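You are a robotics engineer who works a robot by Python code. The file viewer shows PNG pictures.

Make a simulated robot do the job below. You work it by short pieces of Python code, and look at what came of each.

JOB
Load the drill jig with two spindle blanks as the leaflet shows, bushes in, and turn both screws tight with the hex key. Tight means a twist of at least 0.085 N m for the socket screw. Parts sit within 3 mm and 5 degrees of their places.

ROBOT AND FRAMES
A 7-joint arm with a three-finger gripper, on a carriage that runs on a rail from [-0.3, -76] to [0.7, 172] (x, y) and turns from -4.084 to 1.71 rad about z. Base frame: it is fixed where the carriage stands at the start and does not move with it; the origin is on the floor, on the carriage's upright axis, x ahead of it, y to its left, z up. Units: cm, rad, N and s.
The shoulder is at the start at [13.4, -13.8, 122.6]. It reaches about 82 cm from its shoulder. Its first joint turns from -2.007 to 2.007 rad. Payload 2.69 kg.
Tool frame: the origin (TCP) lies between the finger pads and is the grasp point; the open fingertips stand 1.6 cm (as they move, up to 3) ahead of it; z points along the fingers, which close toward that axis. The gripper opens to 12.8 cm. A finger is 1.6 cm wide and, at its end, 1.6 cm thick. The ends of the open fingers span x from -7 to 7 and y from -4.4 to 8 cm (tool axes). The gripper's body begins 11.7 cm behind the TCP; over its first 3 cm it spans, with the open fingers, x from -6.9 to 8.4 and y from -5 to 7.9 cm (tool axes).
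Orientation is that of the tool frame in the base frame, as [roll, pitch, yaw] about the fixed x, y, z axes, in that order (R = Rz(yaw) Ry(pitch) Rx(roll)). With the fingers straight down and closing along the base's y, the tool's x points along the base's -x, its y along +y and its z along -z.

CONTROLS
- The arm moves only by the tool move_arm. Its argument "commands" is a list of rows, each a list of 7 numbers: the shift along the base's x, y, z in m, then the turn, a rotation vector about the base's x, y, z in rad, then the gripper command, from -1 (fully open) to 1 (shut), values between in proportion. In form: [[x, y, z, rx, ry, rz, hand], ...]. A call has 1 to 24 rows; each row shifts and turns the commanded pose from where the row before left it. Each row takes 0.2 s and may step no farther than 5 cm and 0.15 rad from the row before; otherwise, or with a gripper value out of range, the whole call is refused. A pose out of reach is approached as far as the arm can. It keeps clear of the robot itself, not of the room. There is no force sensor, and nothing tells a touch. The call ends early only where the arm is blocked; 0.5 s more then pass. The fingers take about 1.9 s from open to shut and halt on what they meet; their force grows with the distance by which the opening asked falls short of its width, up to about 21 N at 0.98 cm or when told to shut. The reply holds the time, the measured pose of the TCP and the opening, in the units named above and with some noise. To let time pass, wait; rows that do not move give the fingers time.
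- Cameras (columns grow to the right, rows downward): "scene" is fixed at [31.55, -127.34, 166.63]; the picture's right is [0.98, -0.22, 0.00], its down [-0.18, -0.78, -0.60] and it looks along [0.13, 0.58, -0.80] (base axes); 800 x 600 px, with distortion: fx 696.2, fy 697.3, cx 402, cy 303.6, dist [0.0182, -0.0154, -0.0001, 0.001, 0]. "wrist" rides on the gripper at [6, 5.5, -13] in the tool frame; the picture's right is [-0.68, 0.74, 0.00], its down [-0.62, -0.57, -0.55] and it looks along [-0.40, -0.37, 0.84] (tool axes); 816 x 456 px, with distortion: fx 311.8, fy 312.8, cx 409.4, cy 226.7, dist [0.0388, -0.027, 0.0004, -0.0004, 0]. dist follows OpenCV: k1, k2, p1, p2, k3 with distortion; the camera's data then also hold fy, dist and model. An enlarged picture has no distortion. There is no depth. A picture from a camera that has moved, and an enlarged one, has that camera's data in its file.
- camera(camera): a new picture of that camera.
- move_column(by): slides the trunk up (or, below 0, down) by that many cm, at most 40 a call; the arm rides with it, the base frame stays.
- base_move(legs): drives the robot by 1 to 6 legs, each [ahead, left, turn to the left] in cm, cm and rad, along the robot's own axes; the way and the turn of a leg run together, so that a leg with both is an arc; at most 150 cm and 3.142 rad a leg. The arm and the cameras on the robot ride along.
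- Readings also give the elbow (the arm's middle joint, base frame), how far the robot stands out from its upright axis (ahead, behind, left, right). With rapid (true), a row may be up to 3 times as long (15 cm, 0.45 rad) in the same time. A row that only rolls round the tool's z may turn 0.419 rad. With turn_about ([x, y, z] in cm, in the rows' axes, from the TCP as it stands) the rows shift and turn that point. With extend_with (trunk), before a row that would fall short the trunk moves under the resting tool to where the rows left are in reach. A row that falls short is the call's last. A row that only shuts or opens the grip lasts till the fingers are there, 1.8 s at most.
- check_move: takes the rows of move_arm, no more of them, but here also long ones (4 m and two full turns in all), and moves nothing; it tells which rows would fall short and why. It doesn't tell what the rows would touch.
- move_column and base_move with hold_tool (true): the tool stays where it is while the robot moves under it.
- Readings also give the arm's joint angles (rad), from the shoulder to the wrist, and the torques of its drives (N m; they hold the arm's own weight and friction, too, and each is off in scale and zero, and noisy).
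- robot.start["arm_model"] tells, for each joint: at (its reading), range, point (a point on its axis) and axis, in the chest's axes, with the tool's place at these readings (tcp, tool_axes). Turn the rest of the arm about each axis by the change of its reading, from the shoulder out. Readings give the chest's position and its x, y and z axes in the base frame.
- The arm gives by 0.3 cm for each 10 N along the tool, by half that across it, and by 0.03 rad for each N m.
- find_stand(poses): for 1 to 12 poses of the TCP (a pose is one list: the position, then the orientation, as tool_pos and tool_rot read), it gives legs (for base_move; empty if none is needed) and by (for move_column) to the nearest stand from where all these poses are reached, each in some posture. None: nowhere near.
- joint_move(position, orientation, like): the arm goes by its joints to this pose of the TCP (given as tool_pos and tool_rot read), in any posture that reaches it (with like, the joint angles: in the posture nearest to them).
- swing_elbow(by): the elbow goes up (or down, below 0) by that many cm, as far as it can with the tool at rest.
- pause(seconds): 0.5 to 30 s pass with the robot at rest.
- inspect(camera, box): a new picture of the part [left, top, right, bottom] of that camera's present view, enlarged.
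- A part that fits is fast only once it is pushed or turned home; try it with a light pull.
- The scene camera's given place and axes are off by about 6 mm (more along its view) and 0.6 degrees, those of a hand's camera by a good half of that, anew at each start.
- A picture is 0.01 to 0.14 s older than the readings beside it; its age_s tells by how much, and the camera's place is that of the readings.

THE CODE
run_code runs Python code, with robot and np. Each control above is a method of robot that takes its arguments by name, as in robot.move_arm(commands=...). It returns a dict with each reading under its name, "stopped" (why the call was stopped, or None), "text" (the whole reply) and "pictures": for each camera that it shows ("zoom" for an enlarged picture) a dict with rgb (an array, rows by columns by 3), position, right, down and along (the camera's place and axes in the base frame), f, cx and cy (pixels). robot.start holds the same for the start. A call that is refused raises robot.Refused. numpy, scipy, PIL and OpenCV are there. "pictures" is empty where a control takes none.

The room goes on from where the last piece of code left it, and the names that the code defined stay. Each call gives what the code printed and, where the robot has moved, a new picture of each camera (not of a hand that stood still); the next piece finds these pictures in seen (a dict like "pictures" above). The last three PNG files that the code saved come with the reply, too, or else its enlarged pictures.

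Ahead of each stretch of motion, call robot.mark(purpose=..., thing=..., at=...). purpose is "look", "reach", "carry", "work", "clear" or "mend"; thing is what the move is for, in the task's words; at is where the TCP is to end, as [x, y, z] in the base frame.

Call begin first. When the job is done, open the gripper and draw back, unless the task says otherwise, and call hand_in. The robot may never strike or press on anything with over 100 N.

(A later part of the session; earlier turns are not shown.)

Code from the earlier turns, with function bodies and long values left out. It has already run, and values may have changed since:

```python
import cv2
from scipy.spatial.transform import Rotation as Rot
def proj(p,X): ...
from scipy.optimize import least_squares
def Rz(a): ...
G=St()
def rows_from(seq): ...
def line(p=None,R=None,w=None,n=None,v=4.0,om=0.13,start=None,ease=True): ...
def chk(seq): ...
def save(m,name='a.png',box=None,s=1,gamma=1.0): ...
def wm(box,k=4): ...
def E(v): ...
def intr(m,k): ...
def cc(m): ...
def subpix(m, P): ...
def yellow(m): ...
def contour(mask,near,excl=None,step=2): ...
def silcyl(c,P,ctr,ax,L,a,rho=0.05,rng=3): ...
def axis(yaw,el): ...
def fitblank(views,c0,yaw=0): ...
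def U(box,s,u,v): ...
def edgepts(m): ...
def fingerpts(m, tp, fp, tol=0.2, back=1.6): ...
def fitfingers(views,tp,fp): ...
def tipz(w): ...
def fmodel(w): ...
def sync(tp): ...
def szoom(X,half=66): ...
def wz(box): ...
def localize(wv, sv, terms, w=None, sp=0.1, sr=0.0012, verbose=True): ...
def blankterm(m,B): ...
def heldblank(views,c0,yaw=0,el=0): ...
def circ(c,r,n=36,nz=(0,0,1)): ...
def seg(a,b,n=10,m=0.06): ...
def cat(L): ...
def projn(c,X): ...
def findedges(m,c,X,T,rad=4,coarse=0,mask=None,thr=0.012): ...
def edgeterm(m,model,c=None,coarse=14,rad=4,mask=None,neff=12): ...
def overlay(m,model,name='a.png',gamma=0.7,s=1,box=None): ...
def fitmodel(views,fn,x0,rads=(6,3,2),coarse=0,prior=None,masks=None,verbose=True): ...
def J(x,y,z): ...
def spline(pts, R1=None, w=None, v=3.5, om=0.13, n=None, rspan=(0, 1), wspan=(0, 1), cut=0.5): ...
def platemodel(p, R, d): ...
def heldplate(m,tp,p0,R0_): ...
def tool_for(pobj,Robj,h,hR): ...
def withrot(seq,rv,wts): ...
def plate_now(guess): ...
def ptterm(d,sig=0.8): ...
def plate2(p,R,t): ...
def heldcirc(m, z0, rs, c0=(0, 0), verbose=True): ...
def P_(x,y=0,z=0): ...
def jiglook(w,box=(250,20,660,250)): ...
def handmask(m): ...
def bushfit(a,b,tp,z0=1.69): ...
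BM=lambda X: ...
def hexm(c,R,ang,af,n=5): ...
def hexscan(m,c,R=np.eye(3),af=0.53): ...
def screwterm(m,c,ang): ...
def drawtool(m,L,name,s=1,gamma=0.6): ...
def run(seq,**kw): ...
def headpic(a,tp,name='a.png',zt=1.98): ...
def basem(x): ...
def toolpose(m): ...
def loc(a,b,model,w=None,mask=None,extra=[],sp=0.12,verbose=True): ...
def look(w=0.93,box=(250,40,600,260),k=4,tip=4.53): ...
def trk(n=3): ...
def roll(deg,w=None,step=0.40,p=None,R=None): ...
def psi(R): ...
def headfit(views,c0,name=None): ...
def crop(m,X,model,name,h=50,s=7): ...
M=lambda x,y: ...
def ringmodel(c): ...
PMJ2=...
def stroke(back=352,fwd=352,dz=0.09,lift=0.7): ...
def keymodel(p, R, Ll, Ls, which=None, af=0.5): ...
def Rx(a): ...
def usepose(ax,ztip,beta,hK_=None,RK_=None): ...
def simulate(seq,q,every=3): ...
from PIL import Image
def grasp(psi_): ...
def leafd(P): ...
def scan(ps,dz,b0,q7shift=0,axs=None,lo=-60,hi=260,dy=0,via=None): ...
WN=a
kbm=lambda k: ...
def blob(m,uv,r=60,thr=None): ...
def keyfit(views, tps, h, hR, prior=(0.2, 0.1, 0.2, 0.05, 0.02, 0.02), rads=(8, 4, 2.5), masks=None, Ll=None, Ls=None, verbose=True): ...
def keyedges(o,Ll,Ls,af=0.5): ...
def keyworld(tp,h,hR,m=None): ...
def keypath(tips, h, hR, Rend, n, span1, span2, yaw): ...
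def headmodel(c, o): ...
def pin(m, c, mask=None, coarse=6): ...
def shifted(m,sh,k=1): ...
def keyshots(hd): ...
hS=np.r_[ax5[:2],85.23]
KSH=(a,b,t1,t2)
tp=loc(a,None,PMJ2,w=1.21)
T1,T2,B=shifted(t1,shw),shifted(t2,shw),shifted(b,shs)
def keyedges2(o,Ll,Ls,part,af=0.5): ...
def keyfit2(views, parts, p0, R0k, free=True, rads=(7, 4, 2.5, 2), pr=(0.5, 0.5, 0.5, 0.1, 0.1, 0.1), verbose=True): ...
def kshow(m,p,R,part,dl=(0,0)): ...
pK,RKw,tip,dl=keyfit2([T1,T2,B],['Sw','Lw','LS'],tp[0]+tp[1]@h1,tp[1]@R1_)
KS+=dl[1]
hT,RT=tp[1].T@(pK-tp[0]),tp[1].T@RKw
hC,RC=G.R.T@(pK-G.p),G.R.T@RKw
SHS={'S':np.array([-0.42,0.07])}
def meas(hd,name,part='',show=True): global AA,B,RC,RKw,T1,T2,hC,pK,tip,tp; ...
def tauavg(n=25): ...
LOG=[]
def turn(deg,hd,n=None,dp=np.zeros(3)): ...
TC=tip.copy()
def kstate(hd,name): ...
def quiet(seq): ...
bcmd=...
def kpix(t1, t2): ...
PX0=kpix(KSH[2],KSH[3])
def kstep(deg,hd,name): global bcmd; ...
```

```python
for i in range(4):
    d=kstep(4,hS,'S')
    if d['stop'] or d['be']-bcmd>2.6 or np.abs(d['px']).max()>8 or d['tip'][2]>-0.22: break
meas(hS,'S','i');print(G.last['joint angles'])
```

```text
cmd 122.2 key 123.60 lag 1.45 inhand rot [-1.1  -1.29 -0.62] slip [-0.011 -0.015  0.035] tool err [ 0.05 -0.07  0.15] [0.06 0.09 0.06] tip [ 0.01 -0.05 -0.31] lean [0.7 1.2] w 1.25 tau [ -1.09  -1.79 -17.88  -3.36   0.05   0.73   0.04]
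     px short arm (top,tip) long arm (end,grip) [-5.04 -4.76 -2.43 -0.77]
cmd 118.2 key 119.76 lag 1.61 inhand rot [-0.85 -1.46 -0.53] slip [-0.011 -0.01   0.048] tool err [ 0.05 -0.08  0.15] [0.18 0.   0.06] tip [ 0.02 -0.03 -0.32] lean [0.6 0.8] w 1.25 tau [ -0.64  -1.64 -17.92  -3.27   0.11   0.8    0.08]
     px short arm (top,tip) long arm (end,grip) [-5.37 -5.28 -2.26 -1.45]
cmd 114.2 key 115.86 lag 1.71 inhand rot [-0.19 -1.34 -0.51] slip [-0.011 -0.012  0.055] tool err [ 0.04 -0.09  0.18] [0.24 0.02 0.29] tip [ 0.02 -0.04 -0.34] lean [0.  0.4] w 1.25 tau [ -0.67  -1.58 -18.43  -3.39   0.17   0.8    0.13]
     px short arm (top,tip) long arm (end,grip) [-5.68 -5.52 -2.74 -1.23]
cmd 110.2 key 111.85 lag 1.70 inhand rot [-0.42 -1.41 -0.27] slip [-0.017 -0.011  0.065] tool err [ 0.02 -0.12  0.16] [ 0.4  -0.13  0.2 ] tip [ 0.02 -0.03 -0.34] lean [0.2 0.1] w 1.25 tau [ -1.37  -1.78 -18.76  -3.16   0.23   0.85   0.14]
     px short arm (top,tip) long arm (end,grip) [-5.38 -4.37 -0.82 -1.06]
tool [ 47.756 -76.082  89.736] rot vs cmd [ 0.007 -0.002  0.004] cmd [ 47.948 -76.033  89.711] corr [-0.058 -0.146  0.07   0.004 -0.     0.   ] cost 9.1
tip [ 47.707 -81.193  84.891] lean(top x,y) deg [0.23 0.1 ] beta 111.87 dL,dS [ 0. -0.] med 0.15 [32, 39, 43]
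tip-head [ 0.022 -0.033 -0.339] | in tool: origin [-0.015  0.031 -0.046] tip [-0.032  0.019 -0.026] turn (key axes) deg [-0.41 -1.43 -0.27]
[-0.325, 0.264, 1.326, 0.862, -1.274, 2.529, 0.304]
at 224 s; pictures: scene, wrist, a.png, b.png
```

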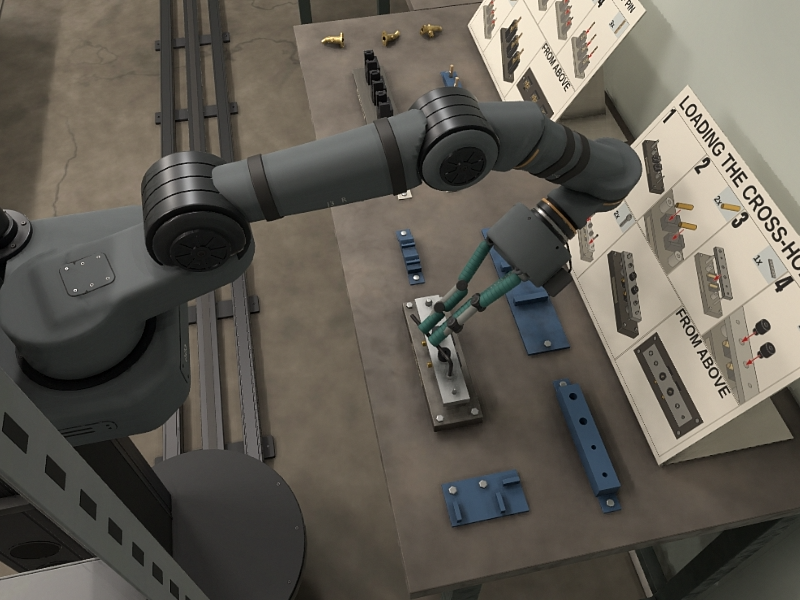

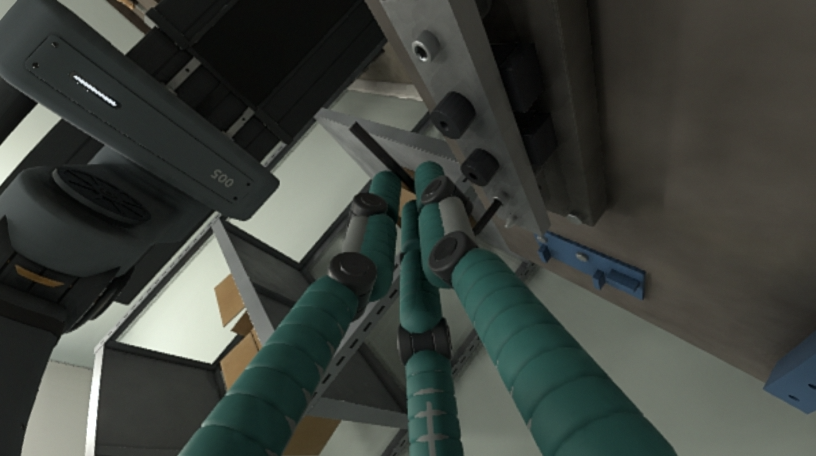

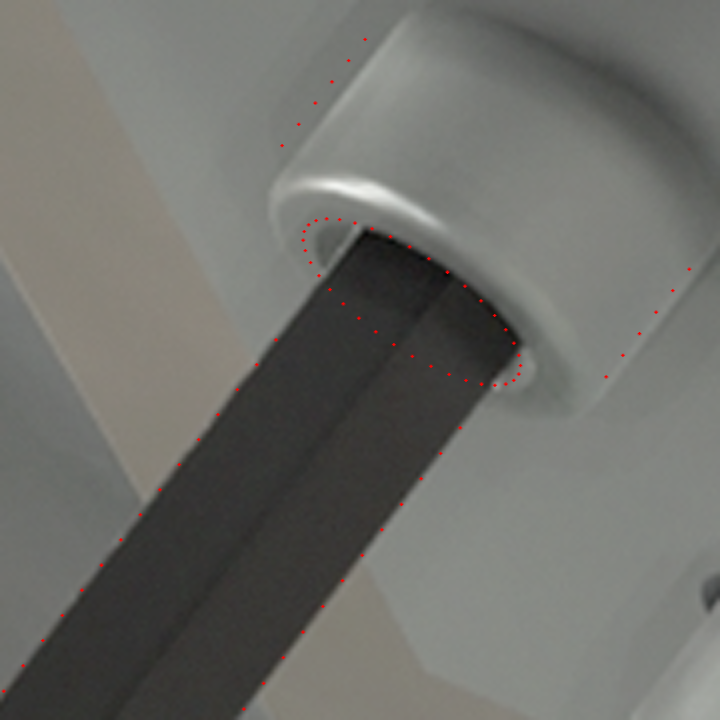

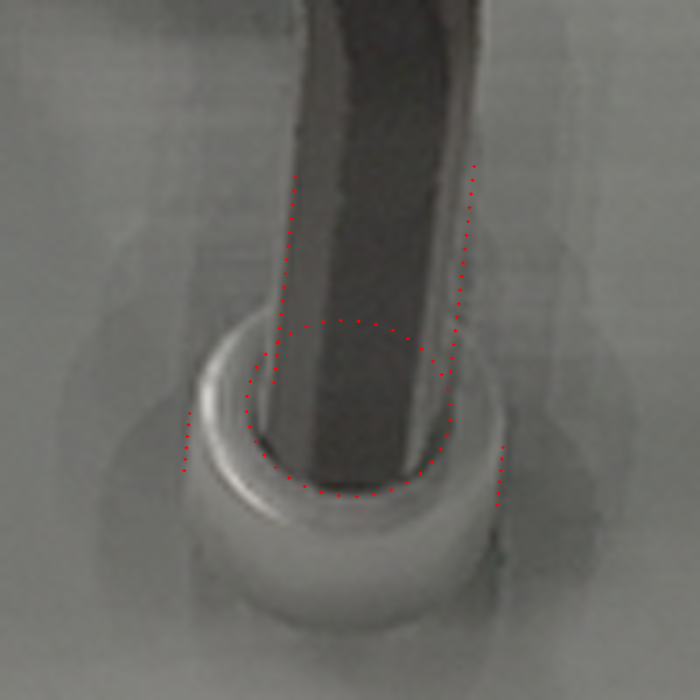

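```python
def enh(m,X,name,h=90,s=5):
    uv=proj(cc(m),X).astype(int);c=m['rgb'][max(0,uv[1]-h):uv[1]+h,max(0,uv[0]-h):uv[0]+h].astype(np.float32).mean(2)
    lo,hi=np.percentile(c,[12,99]);c=np.clip((c-lo)/(hi-lo),0,1)*255;return cv2.resize(c.astype(np.uint8),None,fx=s,fy=s,interpolation=cv2.INTER_CUBIC)
t3=wz([440,160,576,236]);t3['fit']=AA['fit']
u=proj(robot.camera(camera='wrist')['pictures']['wrist'],[47.74,-71.19,85.0]);t4=wz([int(u[0])-68,max(0,int(u[1])-38),int(u[0])+68,max(0,int(u[1])-38)+76]);t4['fit']=AA['fit']
A1=enh(KSH[2],hS-[0,0,0.3],'',80,4);A2=enh(t3,hS-[0,0,0.3],'',80,4)
Image.fromarray(np.hstack([A1,A2])).save('a.png');save(t4,'b.png',s=1.5,gamma=0.6)
overlay(AA,PMJ2,'c.png')
```

```text
at 224 s; pictures: a.png, b.png, c.png
```

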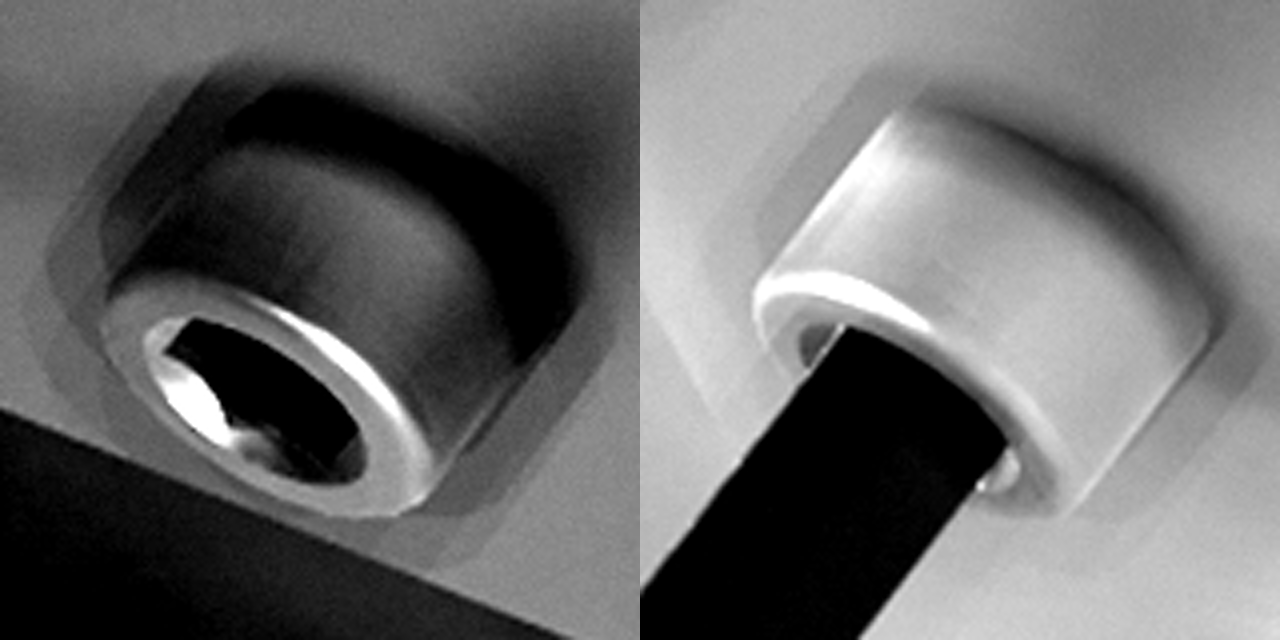

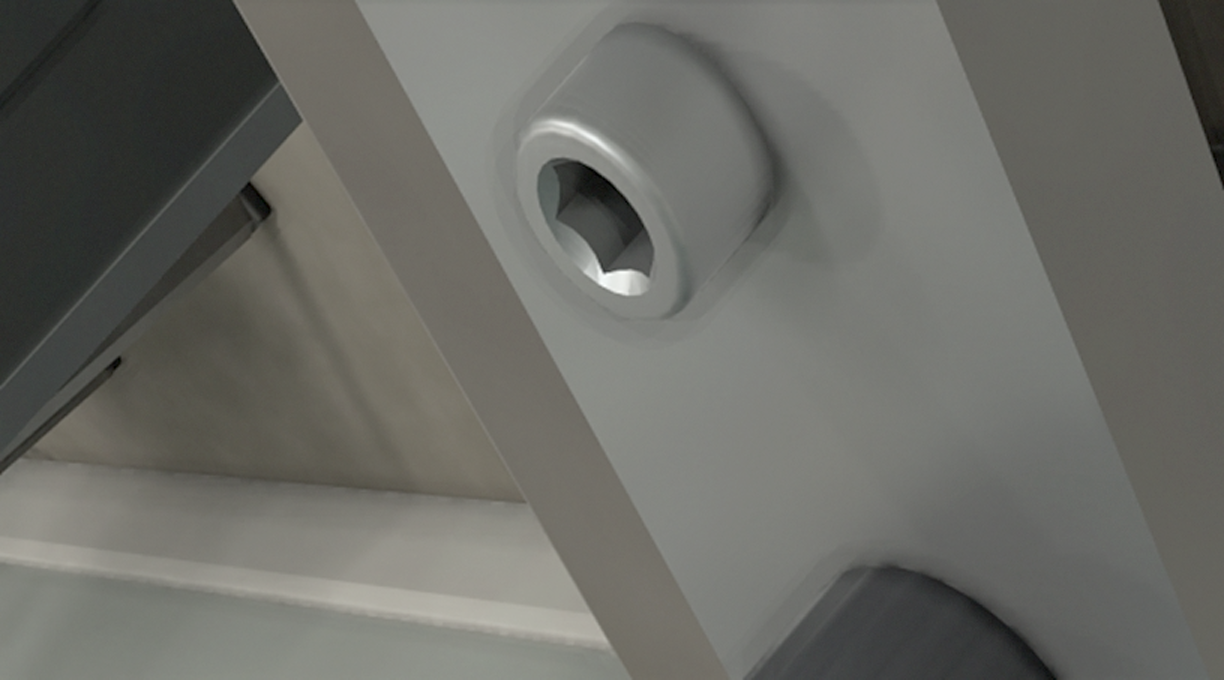

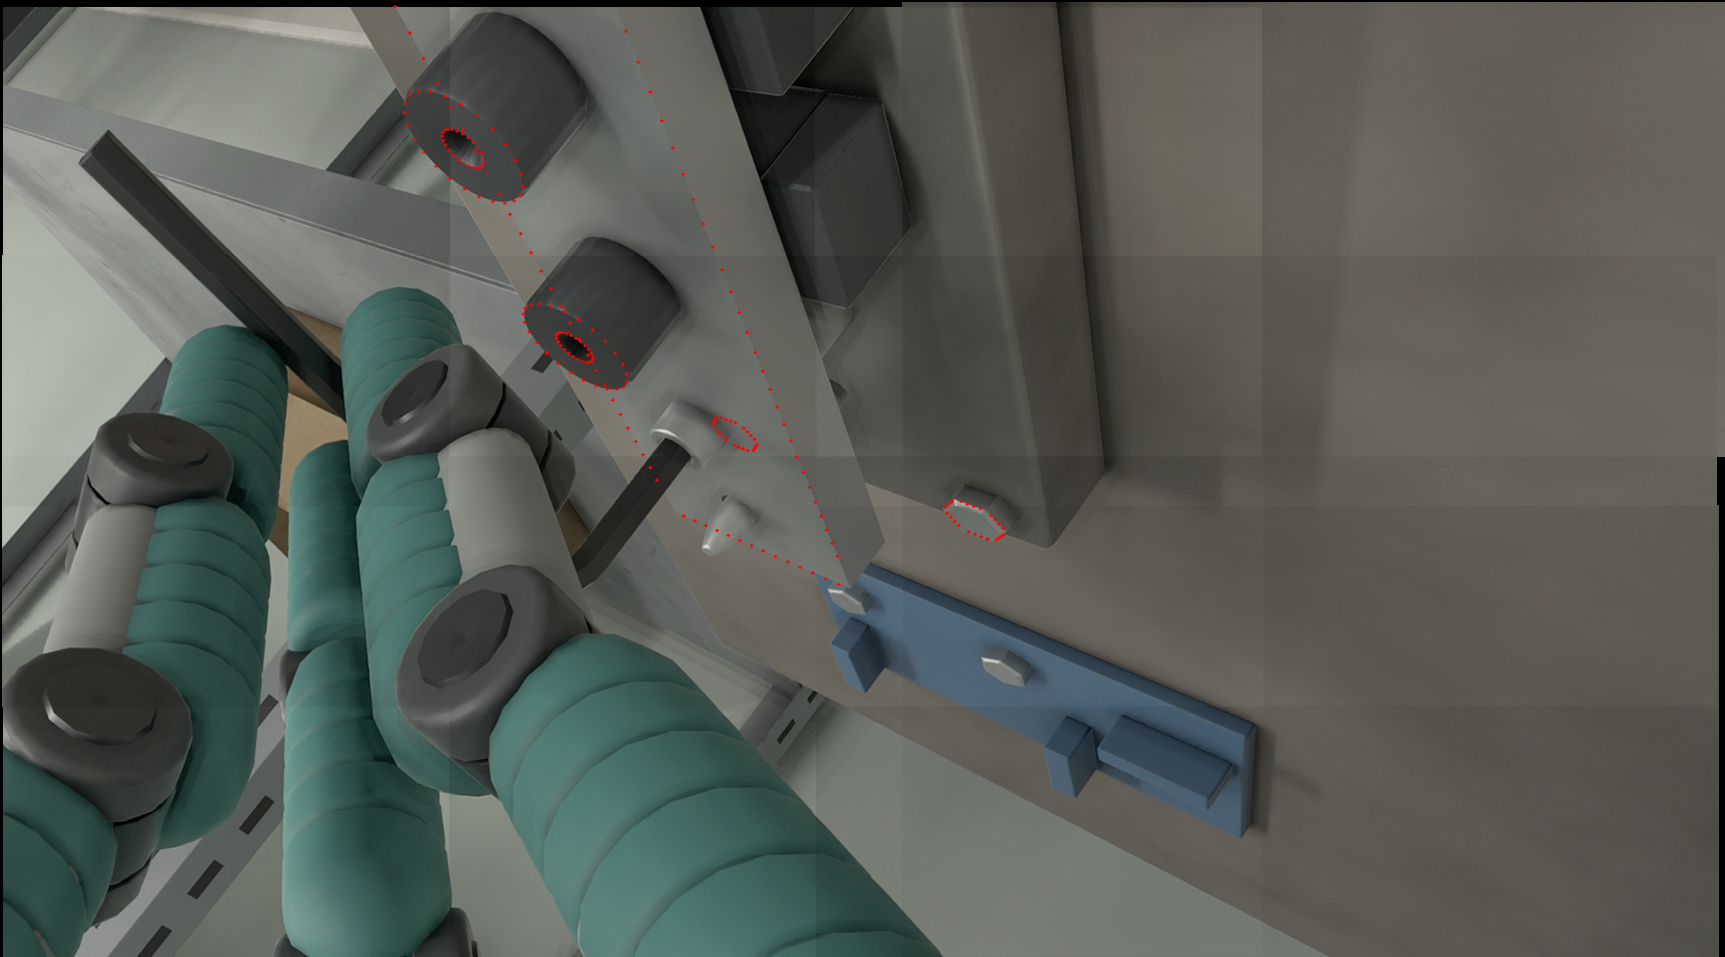

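```python
import ast
print(len(PMJ2[0]),np.unique(PMJ2[0][:,2].round(2),return_counts=True))
a2=wm([380,10,620,250],5);tp2=loc(a2,None,PMJ2,w=1.25)
VW=[KSH[0],a2,WN]
pl=np.abs(PMJ2[0][:,2]-84.61)<0.05;PLM=(PMJ2[0][pl],PMJ2[1][pl]);print(PLM[0][:,2].min(),PLM[0][:,2].max())
def ringuv(m,c,r=0.324,mask=None):
    sh=np.zeros(2);cm=cc(m);M=circ(c,r)
    for j,rad in enumerate((4,2.5,2)):
        c2=dict(cm,cx=cm['cx']+sh[0],cy=cm['cy']+sh[1]);ok,P,N=findedges(m,c2,*M,rad,4 if j==0 else 0,mask)
        Q=projn(cm,M[0][ok]);s_=least_squares(lambda x:np.sum((Q+x-P[ok])*N[ok],1),sh,loss='cauchy',f_scale=0.5);sh=s_.x
    return proj(cm,c)+sh,ok.sum()
hN=np.array([47.745,-71.2,85.23]);U=[ringuv(m,hN) for m in VW];print(U)
sol=least_squares(lambda X:np.concatenate([proj(cc(m),X)-u for m,(u,n) in zip(VW,U)]),hN);print('north head',sol.x,sol.fun.round(2))
for m in VW:
    c=cc(m);ok,P,N=findedges(m,c,*PLM,4,0,handmask(m));X=PLM[0][ok]
    J=np.stack([np.sum((projn(c,X+0.01*np.eye(3)[k])-projn(c,X))*N[ok],1)/0.01 for k in range(3)],1);e=np.sum((P[ok]-projn(c,X))*N[ok],1);print(ok.sum(),'plate resid as dz',np.median(e/J[:,2]).round(3),'west',np.median((e/J[:,2])[X[:,0]<46.5]).round(3),'east',np.median((e/J[:,2])[X[:,0]>49]).round(3))
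crop(a2,hN,circ(sol.x,0.324),'a.png',h=70,s=5);crop(KSH[0],hN,circ(sol.x,0.324),'b.png',h=70,s=5)
```

```text
300 (array([82.25, 82.27, 82.29, 82.3 , 84.61, 85.81]), array([ 24,  24,  24,  24, 108,  96]))
tool [ 47.763 -76.078  89.739] rot vs cmd [ 0.007 -0.002  0.003] cmd [ 47.948 -76.033  89.711] corr [-0.052 -0.143  0.073  0.004  0.    -0.   ] cost 10.9
84.60894309951196 84.60894309951196
[(array([1537.234,  714.248]), np.int64(33)), (array([212.495, 212.429]), np.int64(35)), (array([409.211, 553.421]), np.int64(36))]
north head [ 47.738 -71.19   85.214] [-0.58 -0.17 -0.07 -0.34 -0.24  0.37]
72 plate resid as dz 0.006 west 0.007 east 0.0
37 plate resid as dz 0.0 west 0.0 east 0.0
56 plate resid as dz -0.004 west -0.022 east 0.027
at 224 s; pictures: a.png, b.png
```

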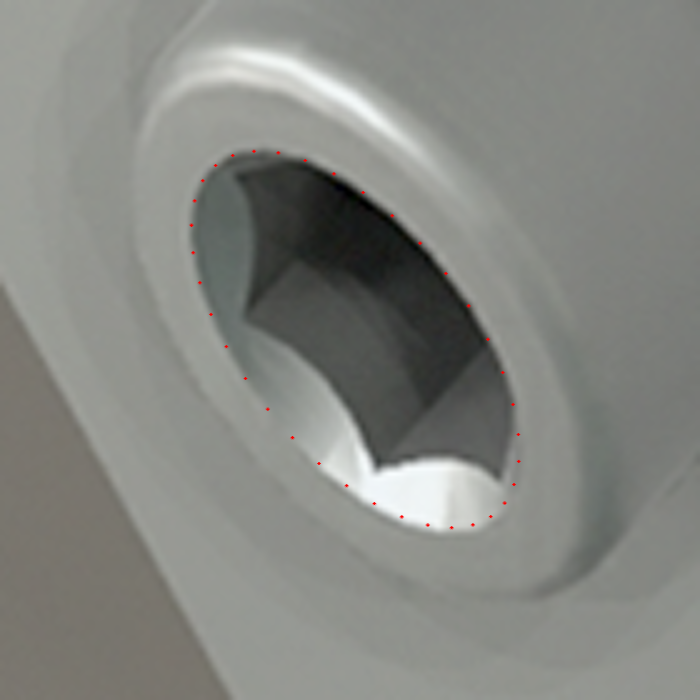

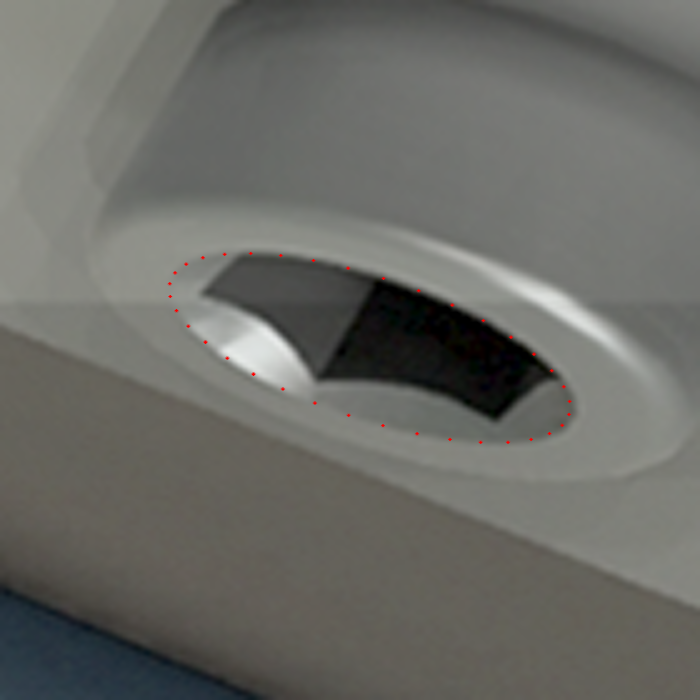

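```python
def rebite(dg,lift=0.75,back=1.5):
    c=TC.copy();out=[]
    for a_,z in ((back,0.12),(back,lift*0.7)):
        Q=Rz(np.radians(a_));out.append((c+Q@(G.p-c)+[0,0,z],Q@G.R,0.0))
    n=int(np.ceil((dg-back)/7.2))+1;wt=np.r_[0.5,np.ones(n-2),0.5];f=np.cumsum(wt)/wt.sum()
    for s_ in f:
        Q=Rz(np.radians(back+(dg-back)*s_));out.append((c+Q@(G.p-c)+[0,0,lift],Q@G.R,0.0))
    return out
for dg in (64,110,118,124):
    print(dg,bcmd+dg,robot.check_move(commands=rows_from(rebite(dg)))['text'])
for d in LOG: print(round(d['bcmd']),round(d['be']-d['bcmd'],2),d['rv'].round(2),d['gp'].round(3),d['err'].round(2),d['er'].round(2))
```

```text
64 174.15 every row is in reach
110 220.15 every row is in reach
118 228.15 every row is in reach
124 234.15 every row is in reach
Traceback (most recent call last):
  File "code132", line 12, in <module>
    for d in LOG: print(round(d['bcmd']),round(d['be']-d['bcmd'],2),d['rv'].round(2),d['gp'].round(3),d['err'].round(2),d['er'].round(2))
                              ~^^^^^^^^
KeyError: 'bcmd'
at 224 s; pictures: scene, wrist
```

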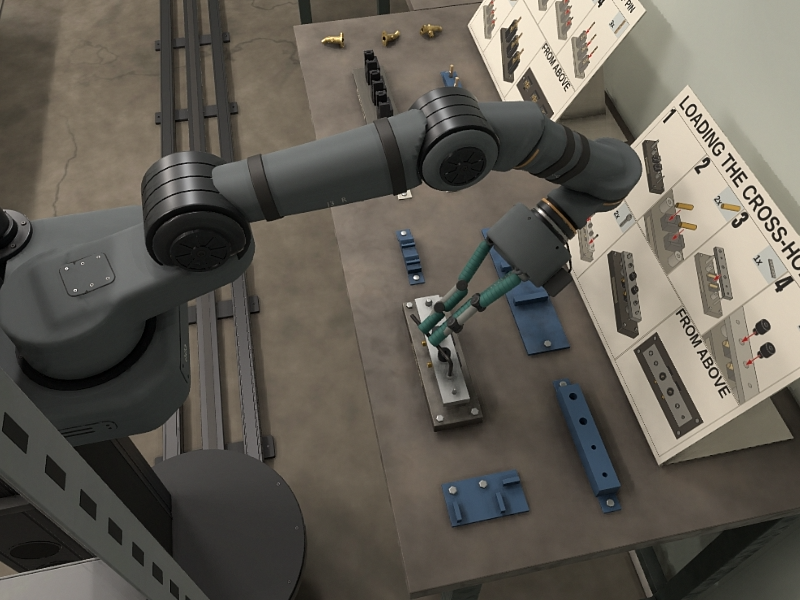

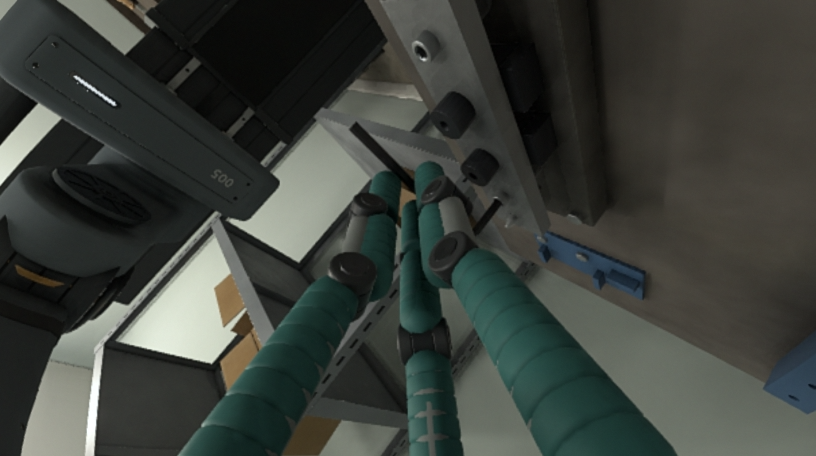

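```python
KLOG=[d for d in LOG if 'bcmd' in d]
sq=rebite(122.5)
robot.mark(purpose='work',thing='hex key, new bite in the socket screw',at=[float(v) for v in sq[-1][0]])
r=run(sq[:2]+[(sq[1][0]+[0,0,0.225],sq[1][1],0.0)]);bcmd+=1.5;TC=TC+[0,0,0.75]
d=kstate(hS,'S');print((kpix(T1,T2)-PX0).round(2))
meas(hS,'S')
```

```text
t 224.6 pos [ 47.96 -76.21  89.91] cmd [ 47.814 -76.029  90.461] drot [ 0.013 -0.007  0.015] w 1.26 stopped None
  q [-0.356  0.295  1.297  0.904 -1.255  2.475  0.319] tau [ -1.19  -1.93 -22.31  -2.59  -0.2    2.72   0.25] elbow [49.31, -68.58, 115.89] chest [-0.24, -75.8, 111.29]
cmd 111.7 key 112.86 lag 1.21 inhand rot [-0.69 -0.44  2.32] slip [-0.006  0.049  0.019] tool err [-0.14  0.35  0.23] [ 0.8  -0.33  0.67] tip [ 0.23  0.06 -0.3 ] lean [ 1.3 -2.6] w 1.26 tau [ -1.19  -1.93 -22.31  -2.59  -0.2    2.72   0.25]
[-2.43 -2.09 14.28  1.16]
tool [ 47.853 -76.167  90.047] rot vs cmd [ 0.014 -0.006  0.012] cmd [ 47.814 -76.029  90.461] corr [-0.16  -0.066 -0.022  0.001  0.     0.001] cost 9.3
  head shift px [ 2.52 -1.03] n 26 med 0.22
tip [ 47.816 -81.304  85.184] lean(top x,y) deg [3.5  1.35] beta 115.94 dL,dS [ 0. -0.] med 0.35 [10, 30, 37]
tip-head [ 0.131 -0.144 -0.046] | in tool: origin [ 0.008  0.04  -0.077] tip [-0.019 -0.096  0.128] turn (key axes) deg [-4.26 -3.52 -0.34]
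at 225 s; pictures: scene, wrist, a.png, b.png
```

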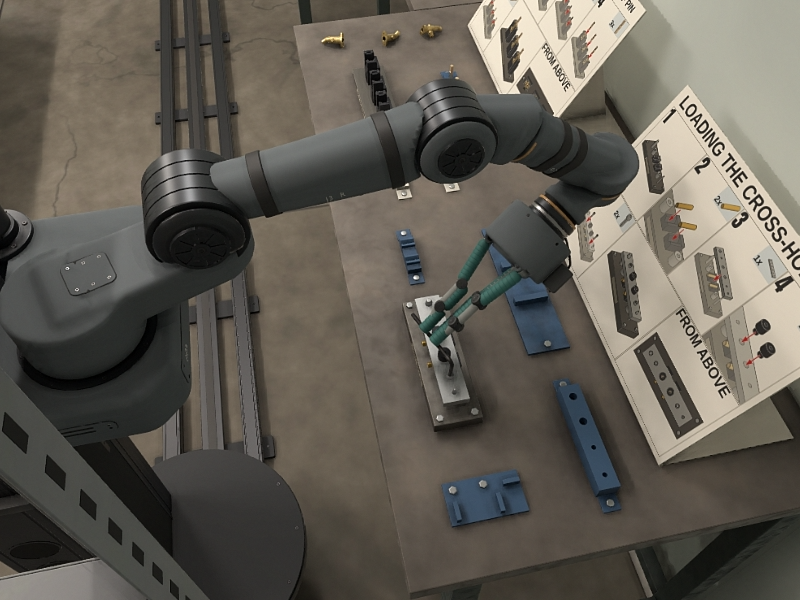

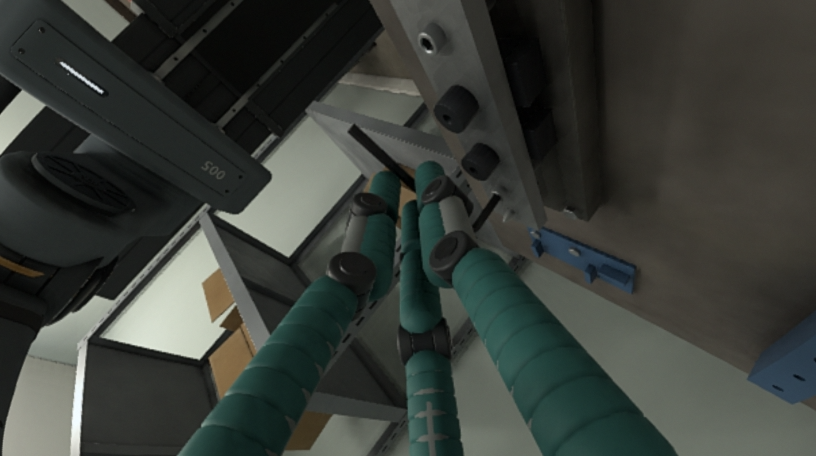

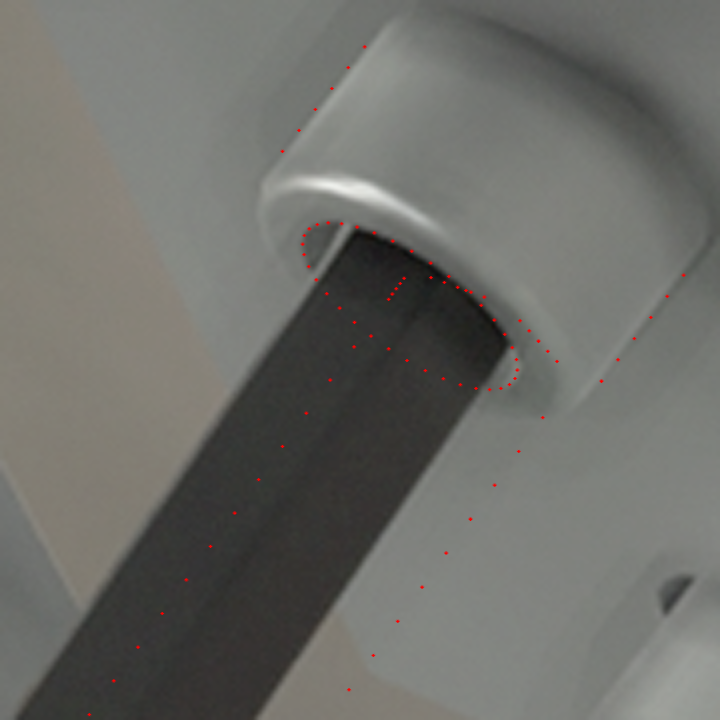

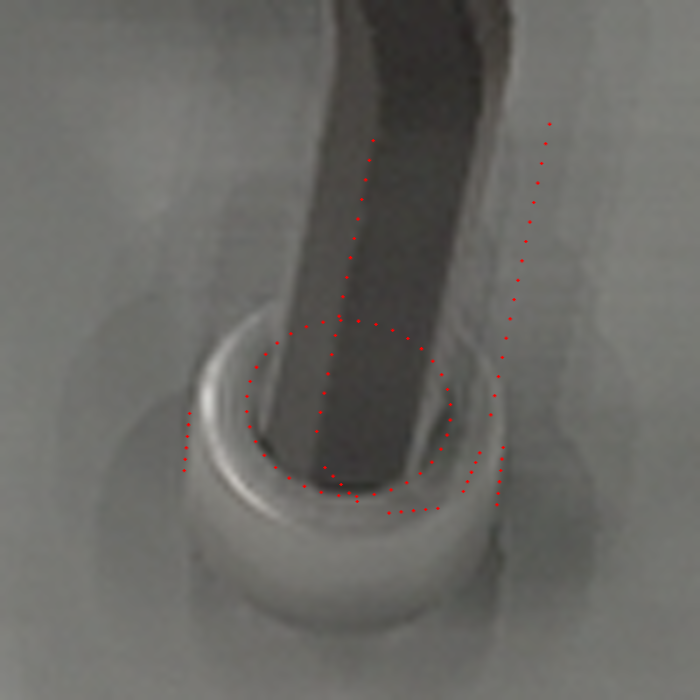

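```python
def kfit_in(hd,name,lean0=(0,0),beta0=None,depth0=0.3,show=True,rads=(14,8,4,2.5,2)):
    global tp,pK,RKw,tip,hC,RC,T1,T2,B,AA
    a,b,t1,t2=keyshots(hd);AA=a
    tp=loc(a,None,PMJ2,w=1.21)
    for t in (t1,t2): t['fit']=a['fit']
    Rk0=tp[1]@RT;be=np.arctan2(-Rk0[1,0],-Rk0[0,0]) if beta0 is None else np.radians(beta0)
    x=-np.array([np.cos(be),np.sin(be),0]);y=np.array([0,0,-1.]);Rk0=E(np.radians([-lean0[1],lean0[0],0]))@np.c_[x,y,np.cross(x,y)]
    pk0=hd-[0,0,depth0]-Rk0@[0,KS,0]
    def kmask(m):
        c=cc(m);X=np.array([pk0+Rk0@[0.29*np.cos(k*np.pi/3)*1.15,y,0.29*np.sin(k*np.pi/3)*1.15] for k in range(6) for y in (0.5,KS-depth0-0.1)])
        mk=np.zeros(m['rgb'].shape[:2],np.uint8);cv2.fillConvexPoly(mk,cv2.convexHull(projn(c,X).astype(np.int32)),1);return mk>0
    shw=pin(t1,hd,kmask(t1),coarse=4)
    T1,T2,B=shifted(t1,shw),shifted(t2,shw),shifted(b,SHS[name])
    pK,RKw,tip,_=keyfit2([T1,T2,B],['Swi','Lw','LSi'],pk0,Rk0,free=False,rads=rads,pr=(0.01,0.01,0.3,0.1,0.1,0.1))
    gp=tp[1].T@(pK+RKw@[-4.77,0,0]-tp[0])
    print('tip-head',(tip-hd).round(3),'grip point in tool',gp.round(3),'was',(hT+RT@[-4.77,0,0]).round(3),'turn (key axes) deg',np.degrees(Rot.from_matrix(RT.T@tp[1].T@RKw).as_rotvec()).round(2))
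    if show:
        overlay(T1,cat([headmodel(hd,T1['position']),kshow(T1,pK,RKw,'Swi')]),'a.png',s=1.3);overlay(T2,kshow(T2,pK,RKw,'Lw'),'b.png',s=1.3);overlay(B,kshow(B,pK,RKw,'LSi'),'c.png',s=2)
kfit_in(hS,'S',lean0=(2.0,-2.5),beta0=112.8)
```

```text
tool [ 47.853 -76.167  90.047] rot vs cmd [ 0.014 -0.006  0.012] cmd [ 47.814 -76.029  90.461] corr [-0.16  -0.066 -0.022  0.001  0.     0.   ] cost 9.1
  head shift px [ 2.79 -1.03] n 33 med 0.23
tip [ 47.679 -81.156  84.915] lean(top x,y) deg [ 2.75 -2.15] beta 111.91 dL,dS [-0. -0.] med 0.2 [32, 38, 34]
tip-head [-0.006  0.004 -0.315] grip point in tool [0.024 0.323 2.463] was [0.005 0.307 2.384] turn (key axes) deg [-2.24  0.47  2.47]
at 225 s; pictures: a.png, b.png, c.png
```

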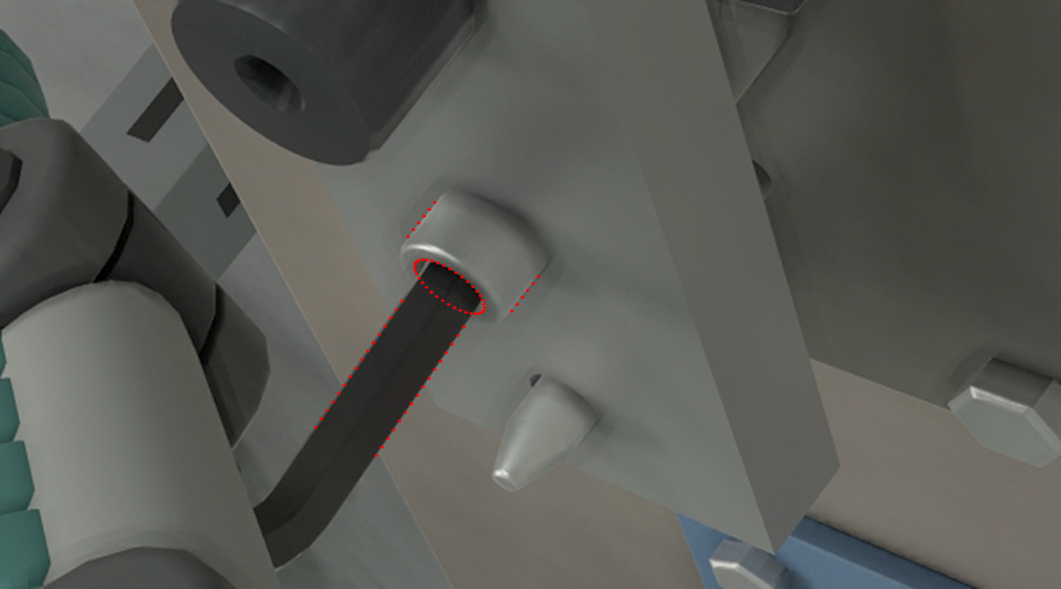

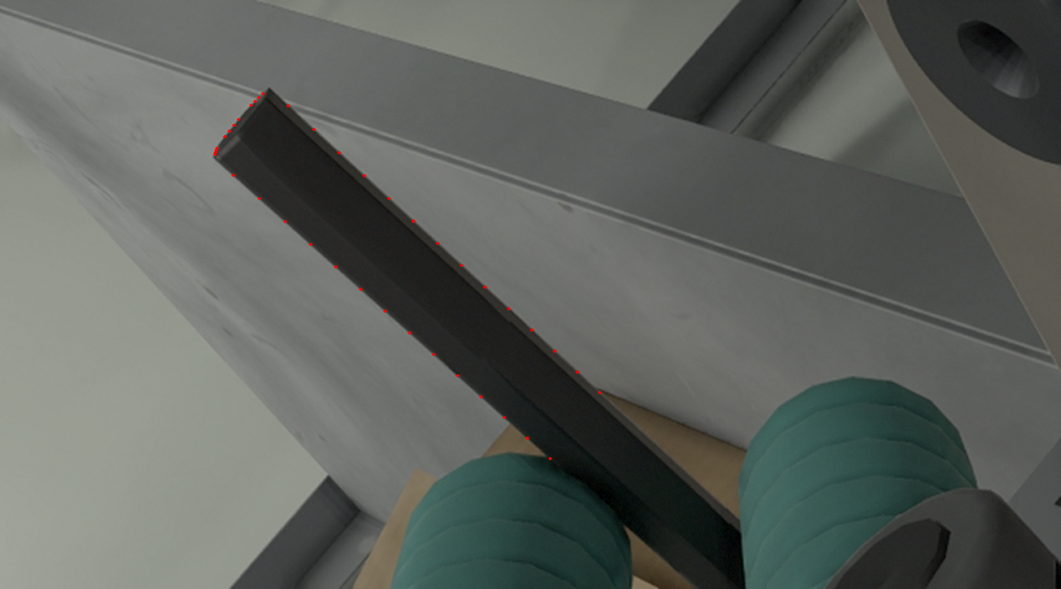

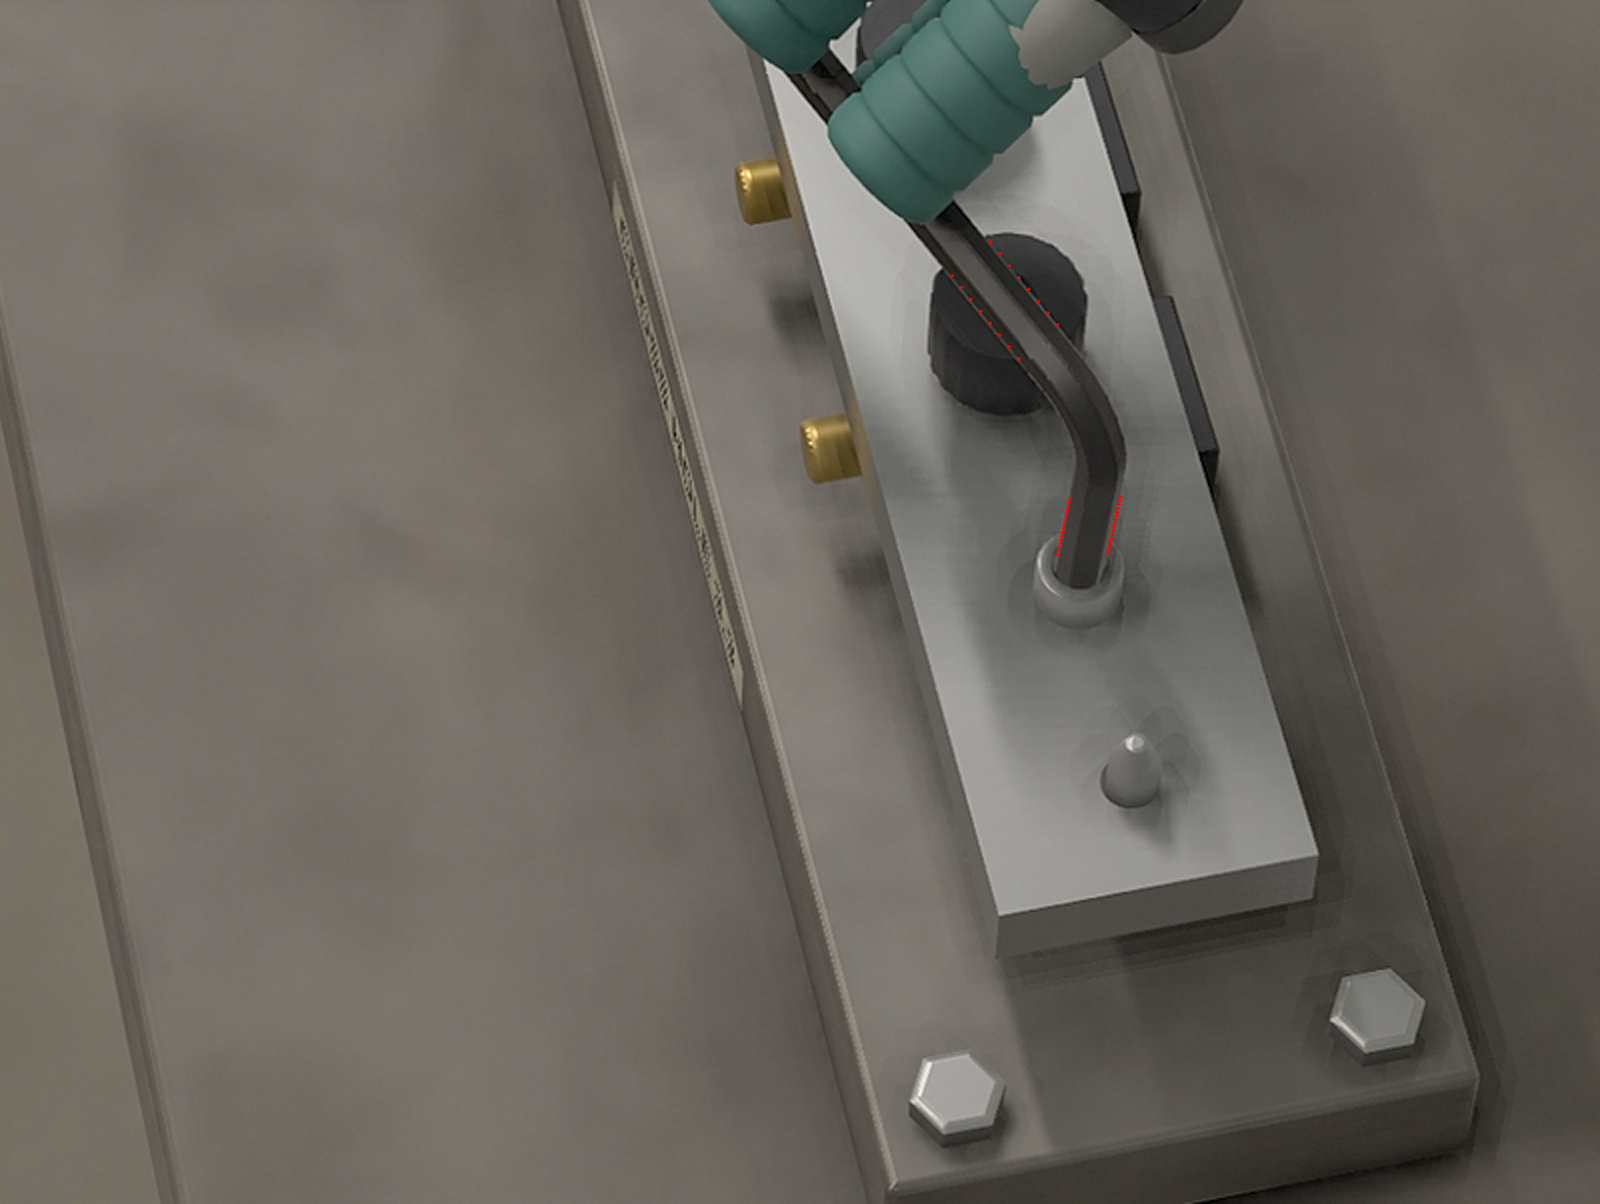

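```python
def inhand(gp,rot):
    R=E(np.radians(rot))@RT;return np.array(gp)-R@[-4.77,0,0],R
hU,RU=inhand([0.02,0.31,2.45],[0.3,1.2,-0.2])
p,R=usepose(hS,hS[2]-0.30,np.radians(114.0),hU,RU)
pc,Rc_=p-np.array([-0.12,-0.05,0.02]),E([-0.004,0.001,-0.002])@R
print(pc-G.p,np.degrees(Rot.from_matrix(Rc_@G.R.T).as_rotvec()))
robot.mark(purpose='mend',thing='hex key, cocked in the socket screw',at=[float(v) for v in pc])
r=run(line(pc,Rc_,0.0,n=2))
kfit_in(hS,'S',lean0=(0,0),beta0=113.5)
```

```text
[-0.205  0.085 -0.688] [-0.741 -0.597  3.072]
t 225.6 pos [ 47.62 -75.85  89.74] cmd [ 47.609 -75.943  89.772] drot [-0.002 -0.008  0.004] w 1.25 stopped None
  q [-0.415  0.337  1.288  0.942 -1.237  2.398  0.386] tau [ -0.91  -0.6  -17.42  -1.76   0.26   1.1    0.03] elbow [48.56, -66.98, 116.24] chest [-0.29, -75.72, 111.47]
tool [ 47.606 -75.908  89.784] rot vs cmd [-0.002 -0.009  0.002] cmd [ 47.609 -75.943  89.772] corr [ 0.029 -0.04   0.219  0.001 -0.     0.   ] cost 11.2
  head shift px [ 2.65 -1.59] n 35 med 0.25
tip [ 47.686 -81.163  84.936] lean(top x,y) deg [0.25 0.4 ] beta 112.85 dL,dS [-0. -0.] med 0.24 [32, 39, 41]
tip-head [ 0.001 -0.003 -0.294] grip point in tool [0.014 0.294 2.477] was [0.005 0.307 2.384] turn (key axes) deg [-0.97  2.05  1.02]
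at 226 s; pictures: scene, wrist, a.png, b.png, c.png
```

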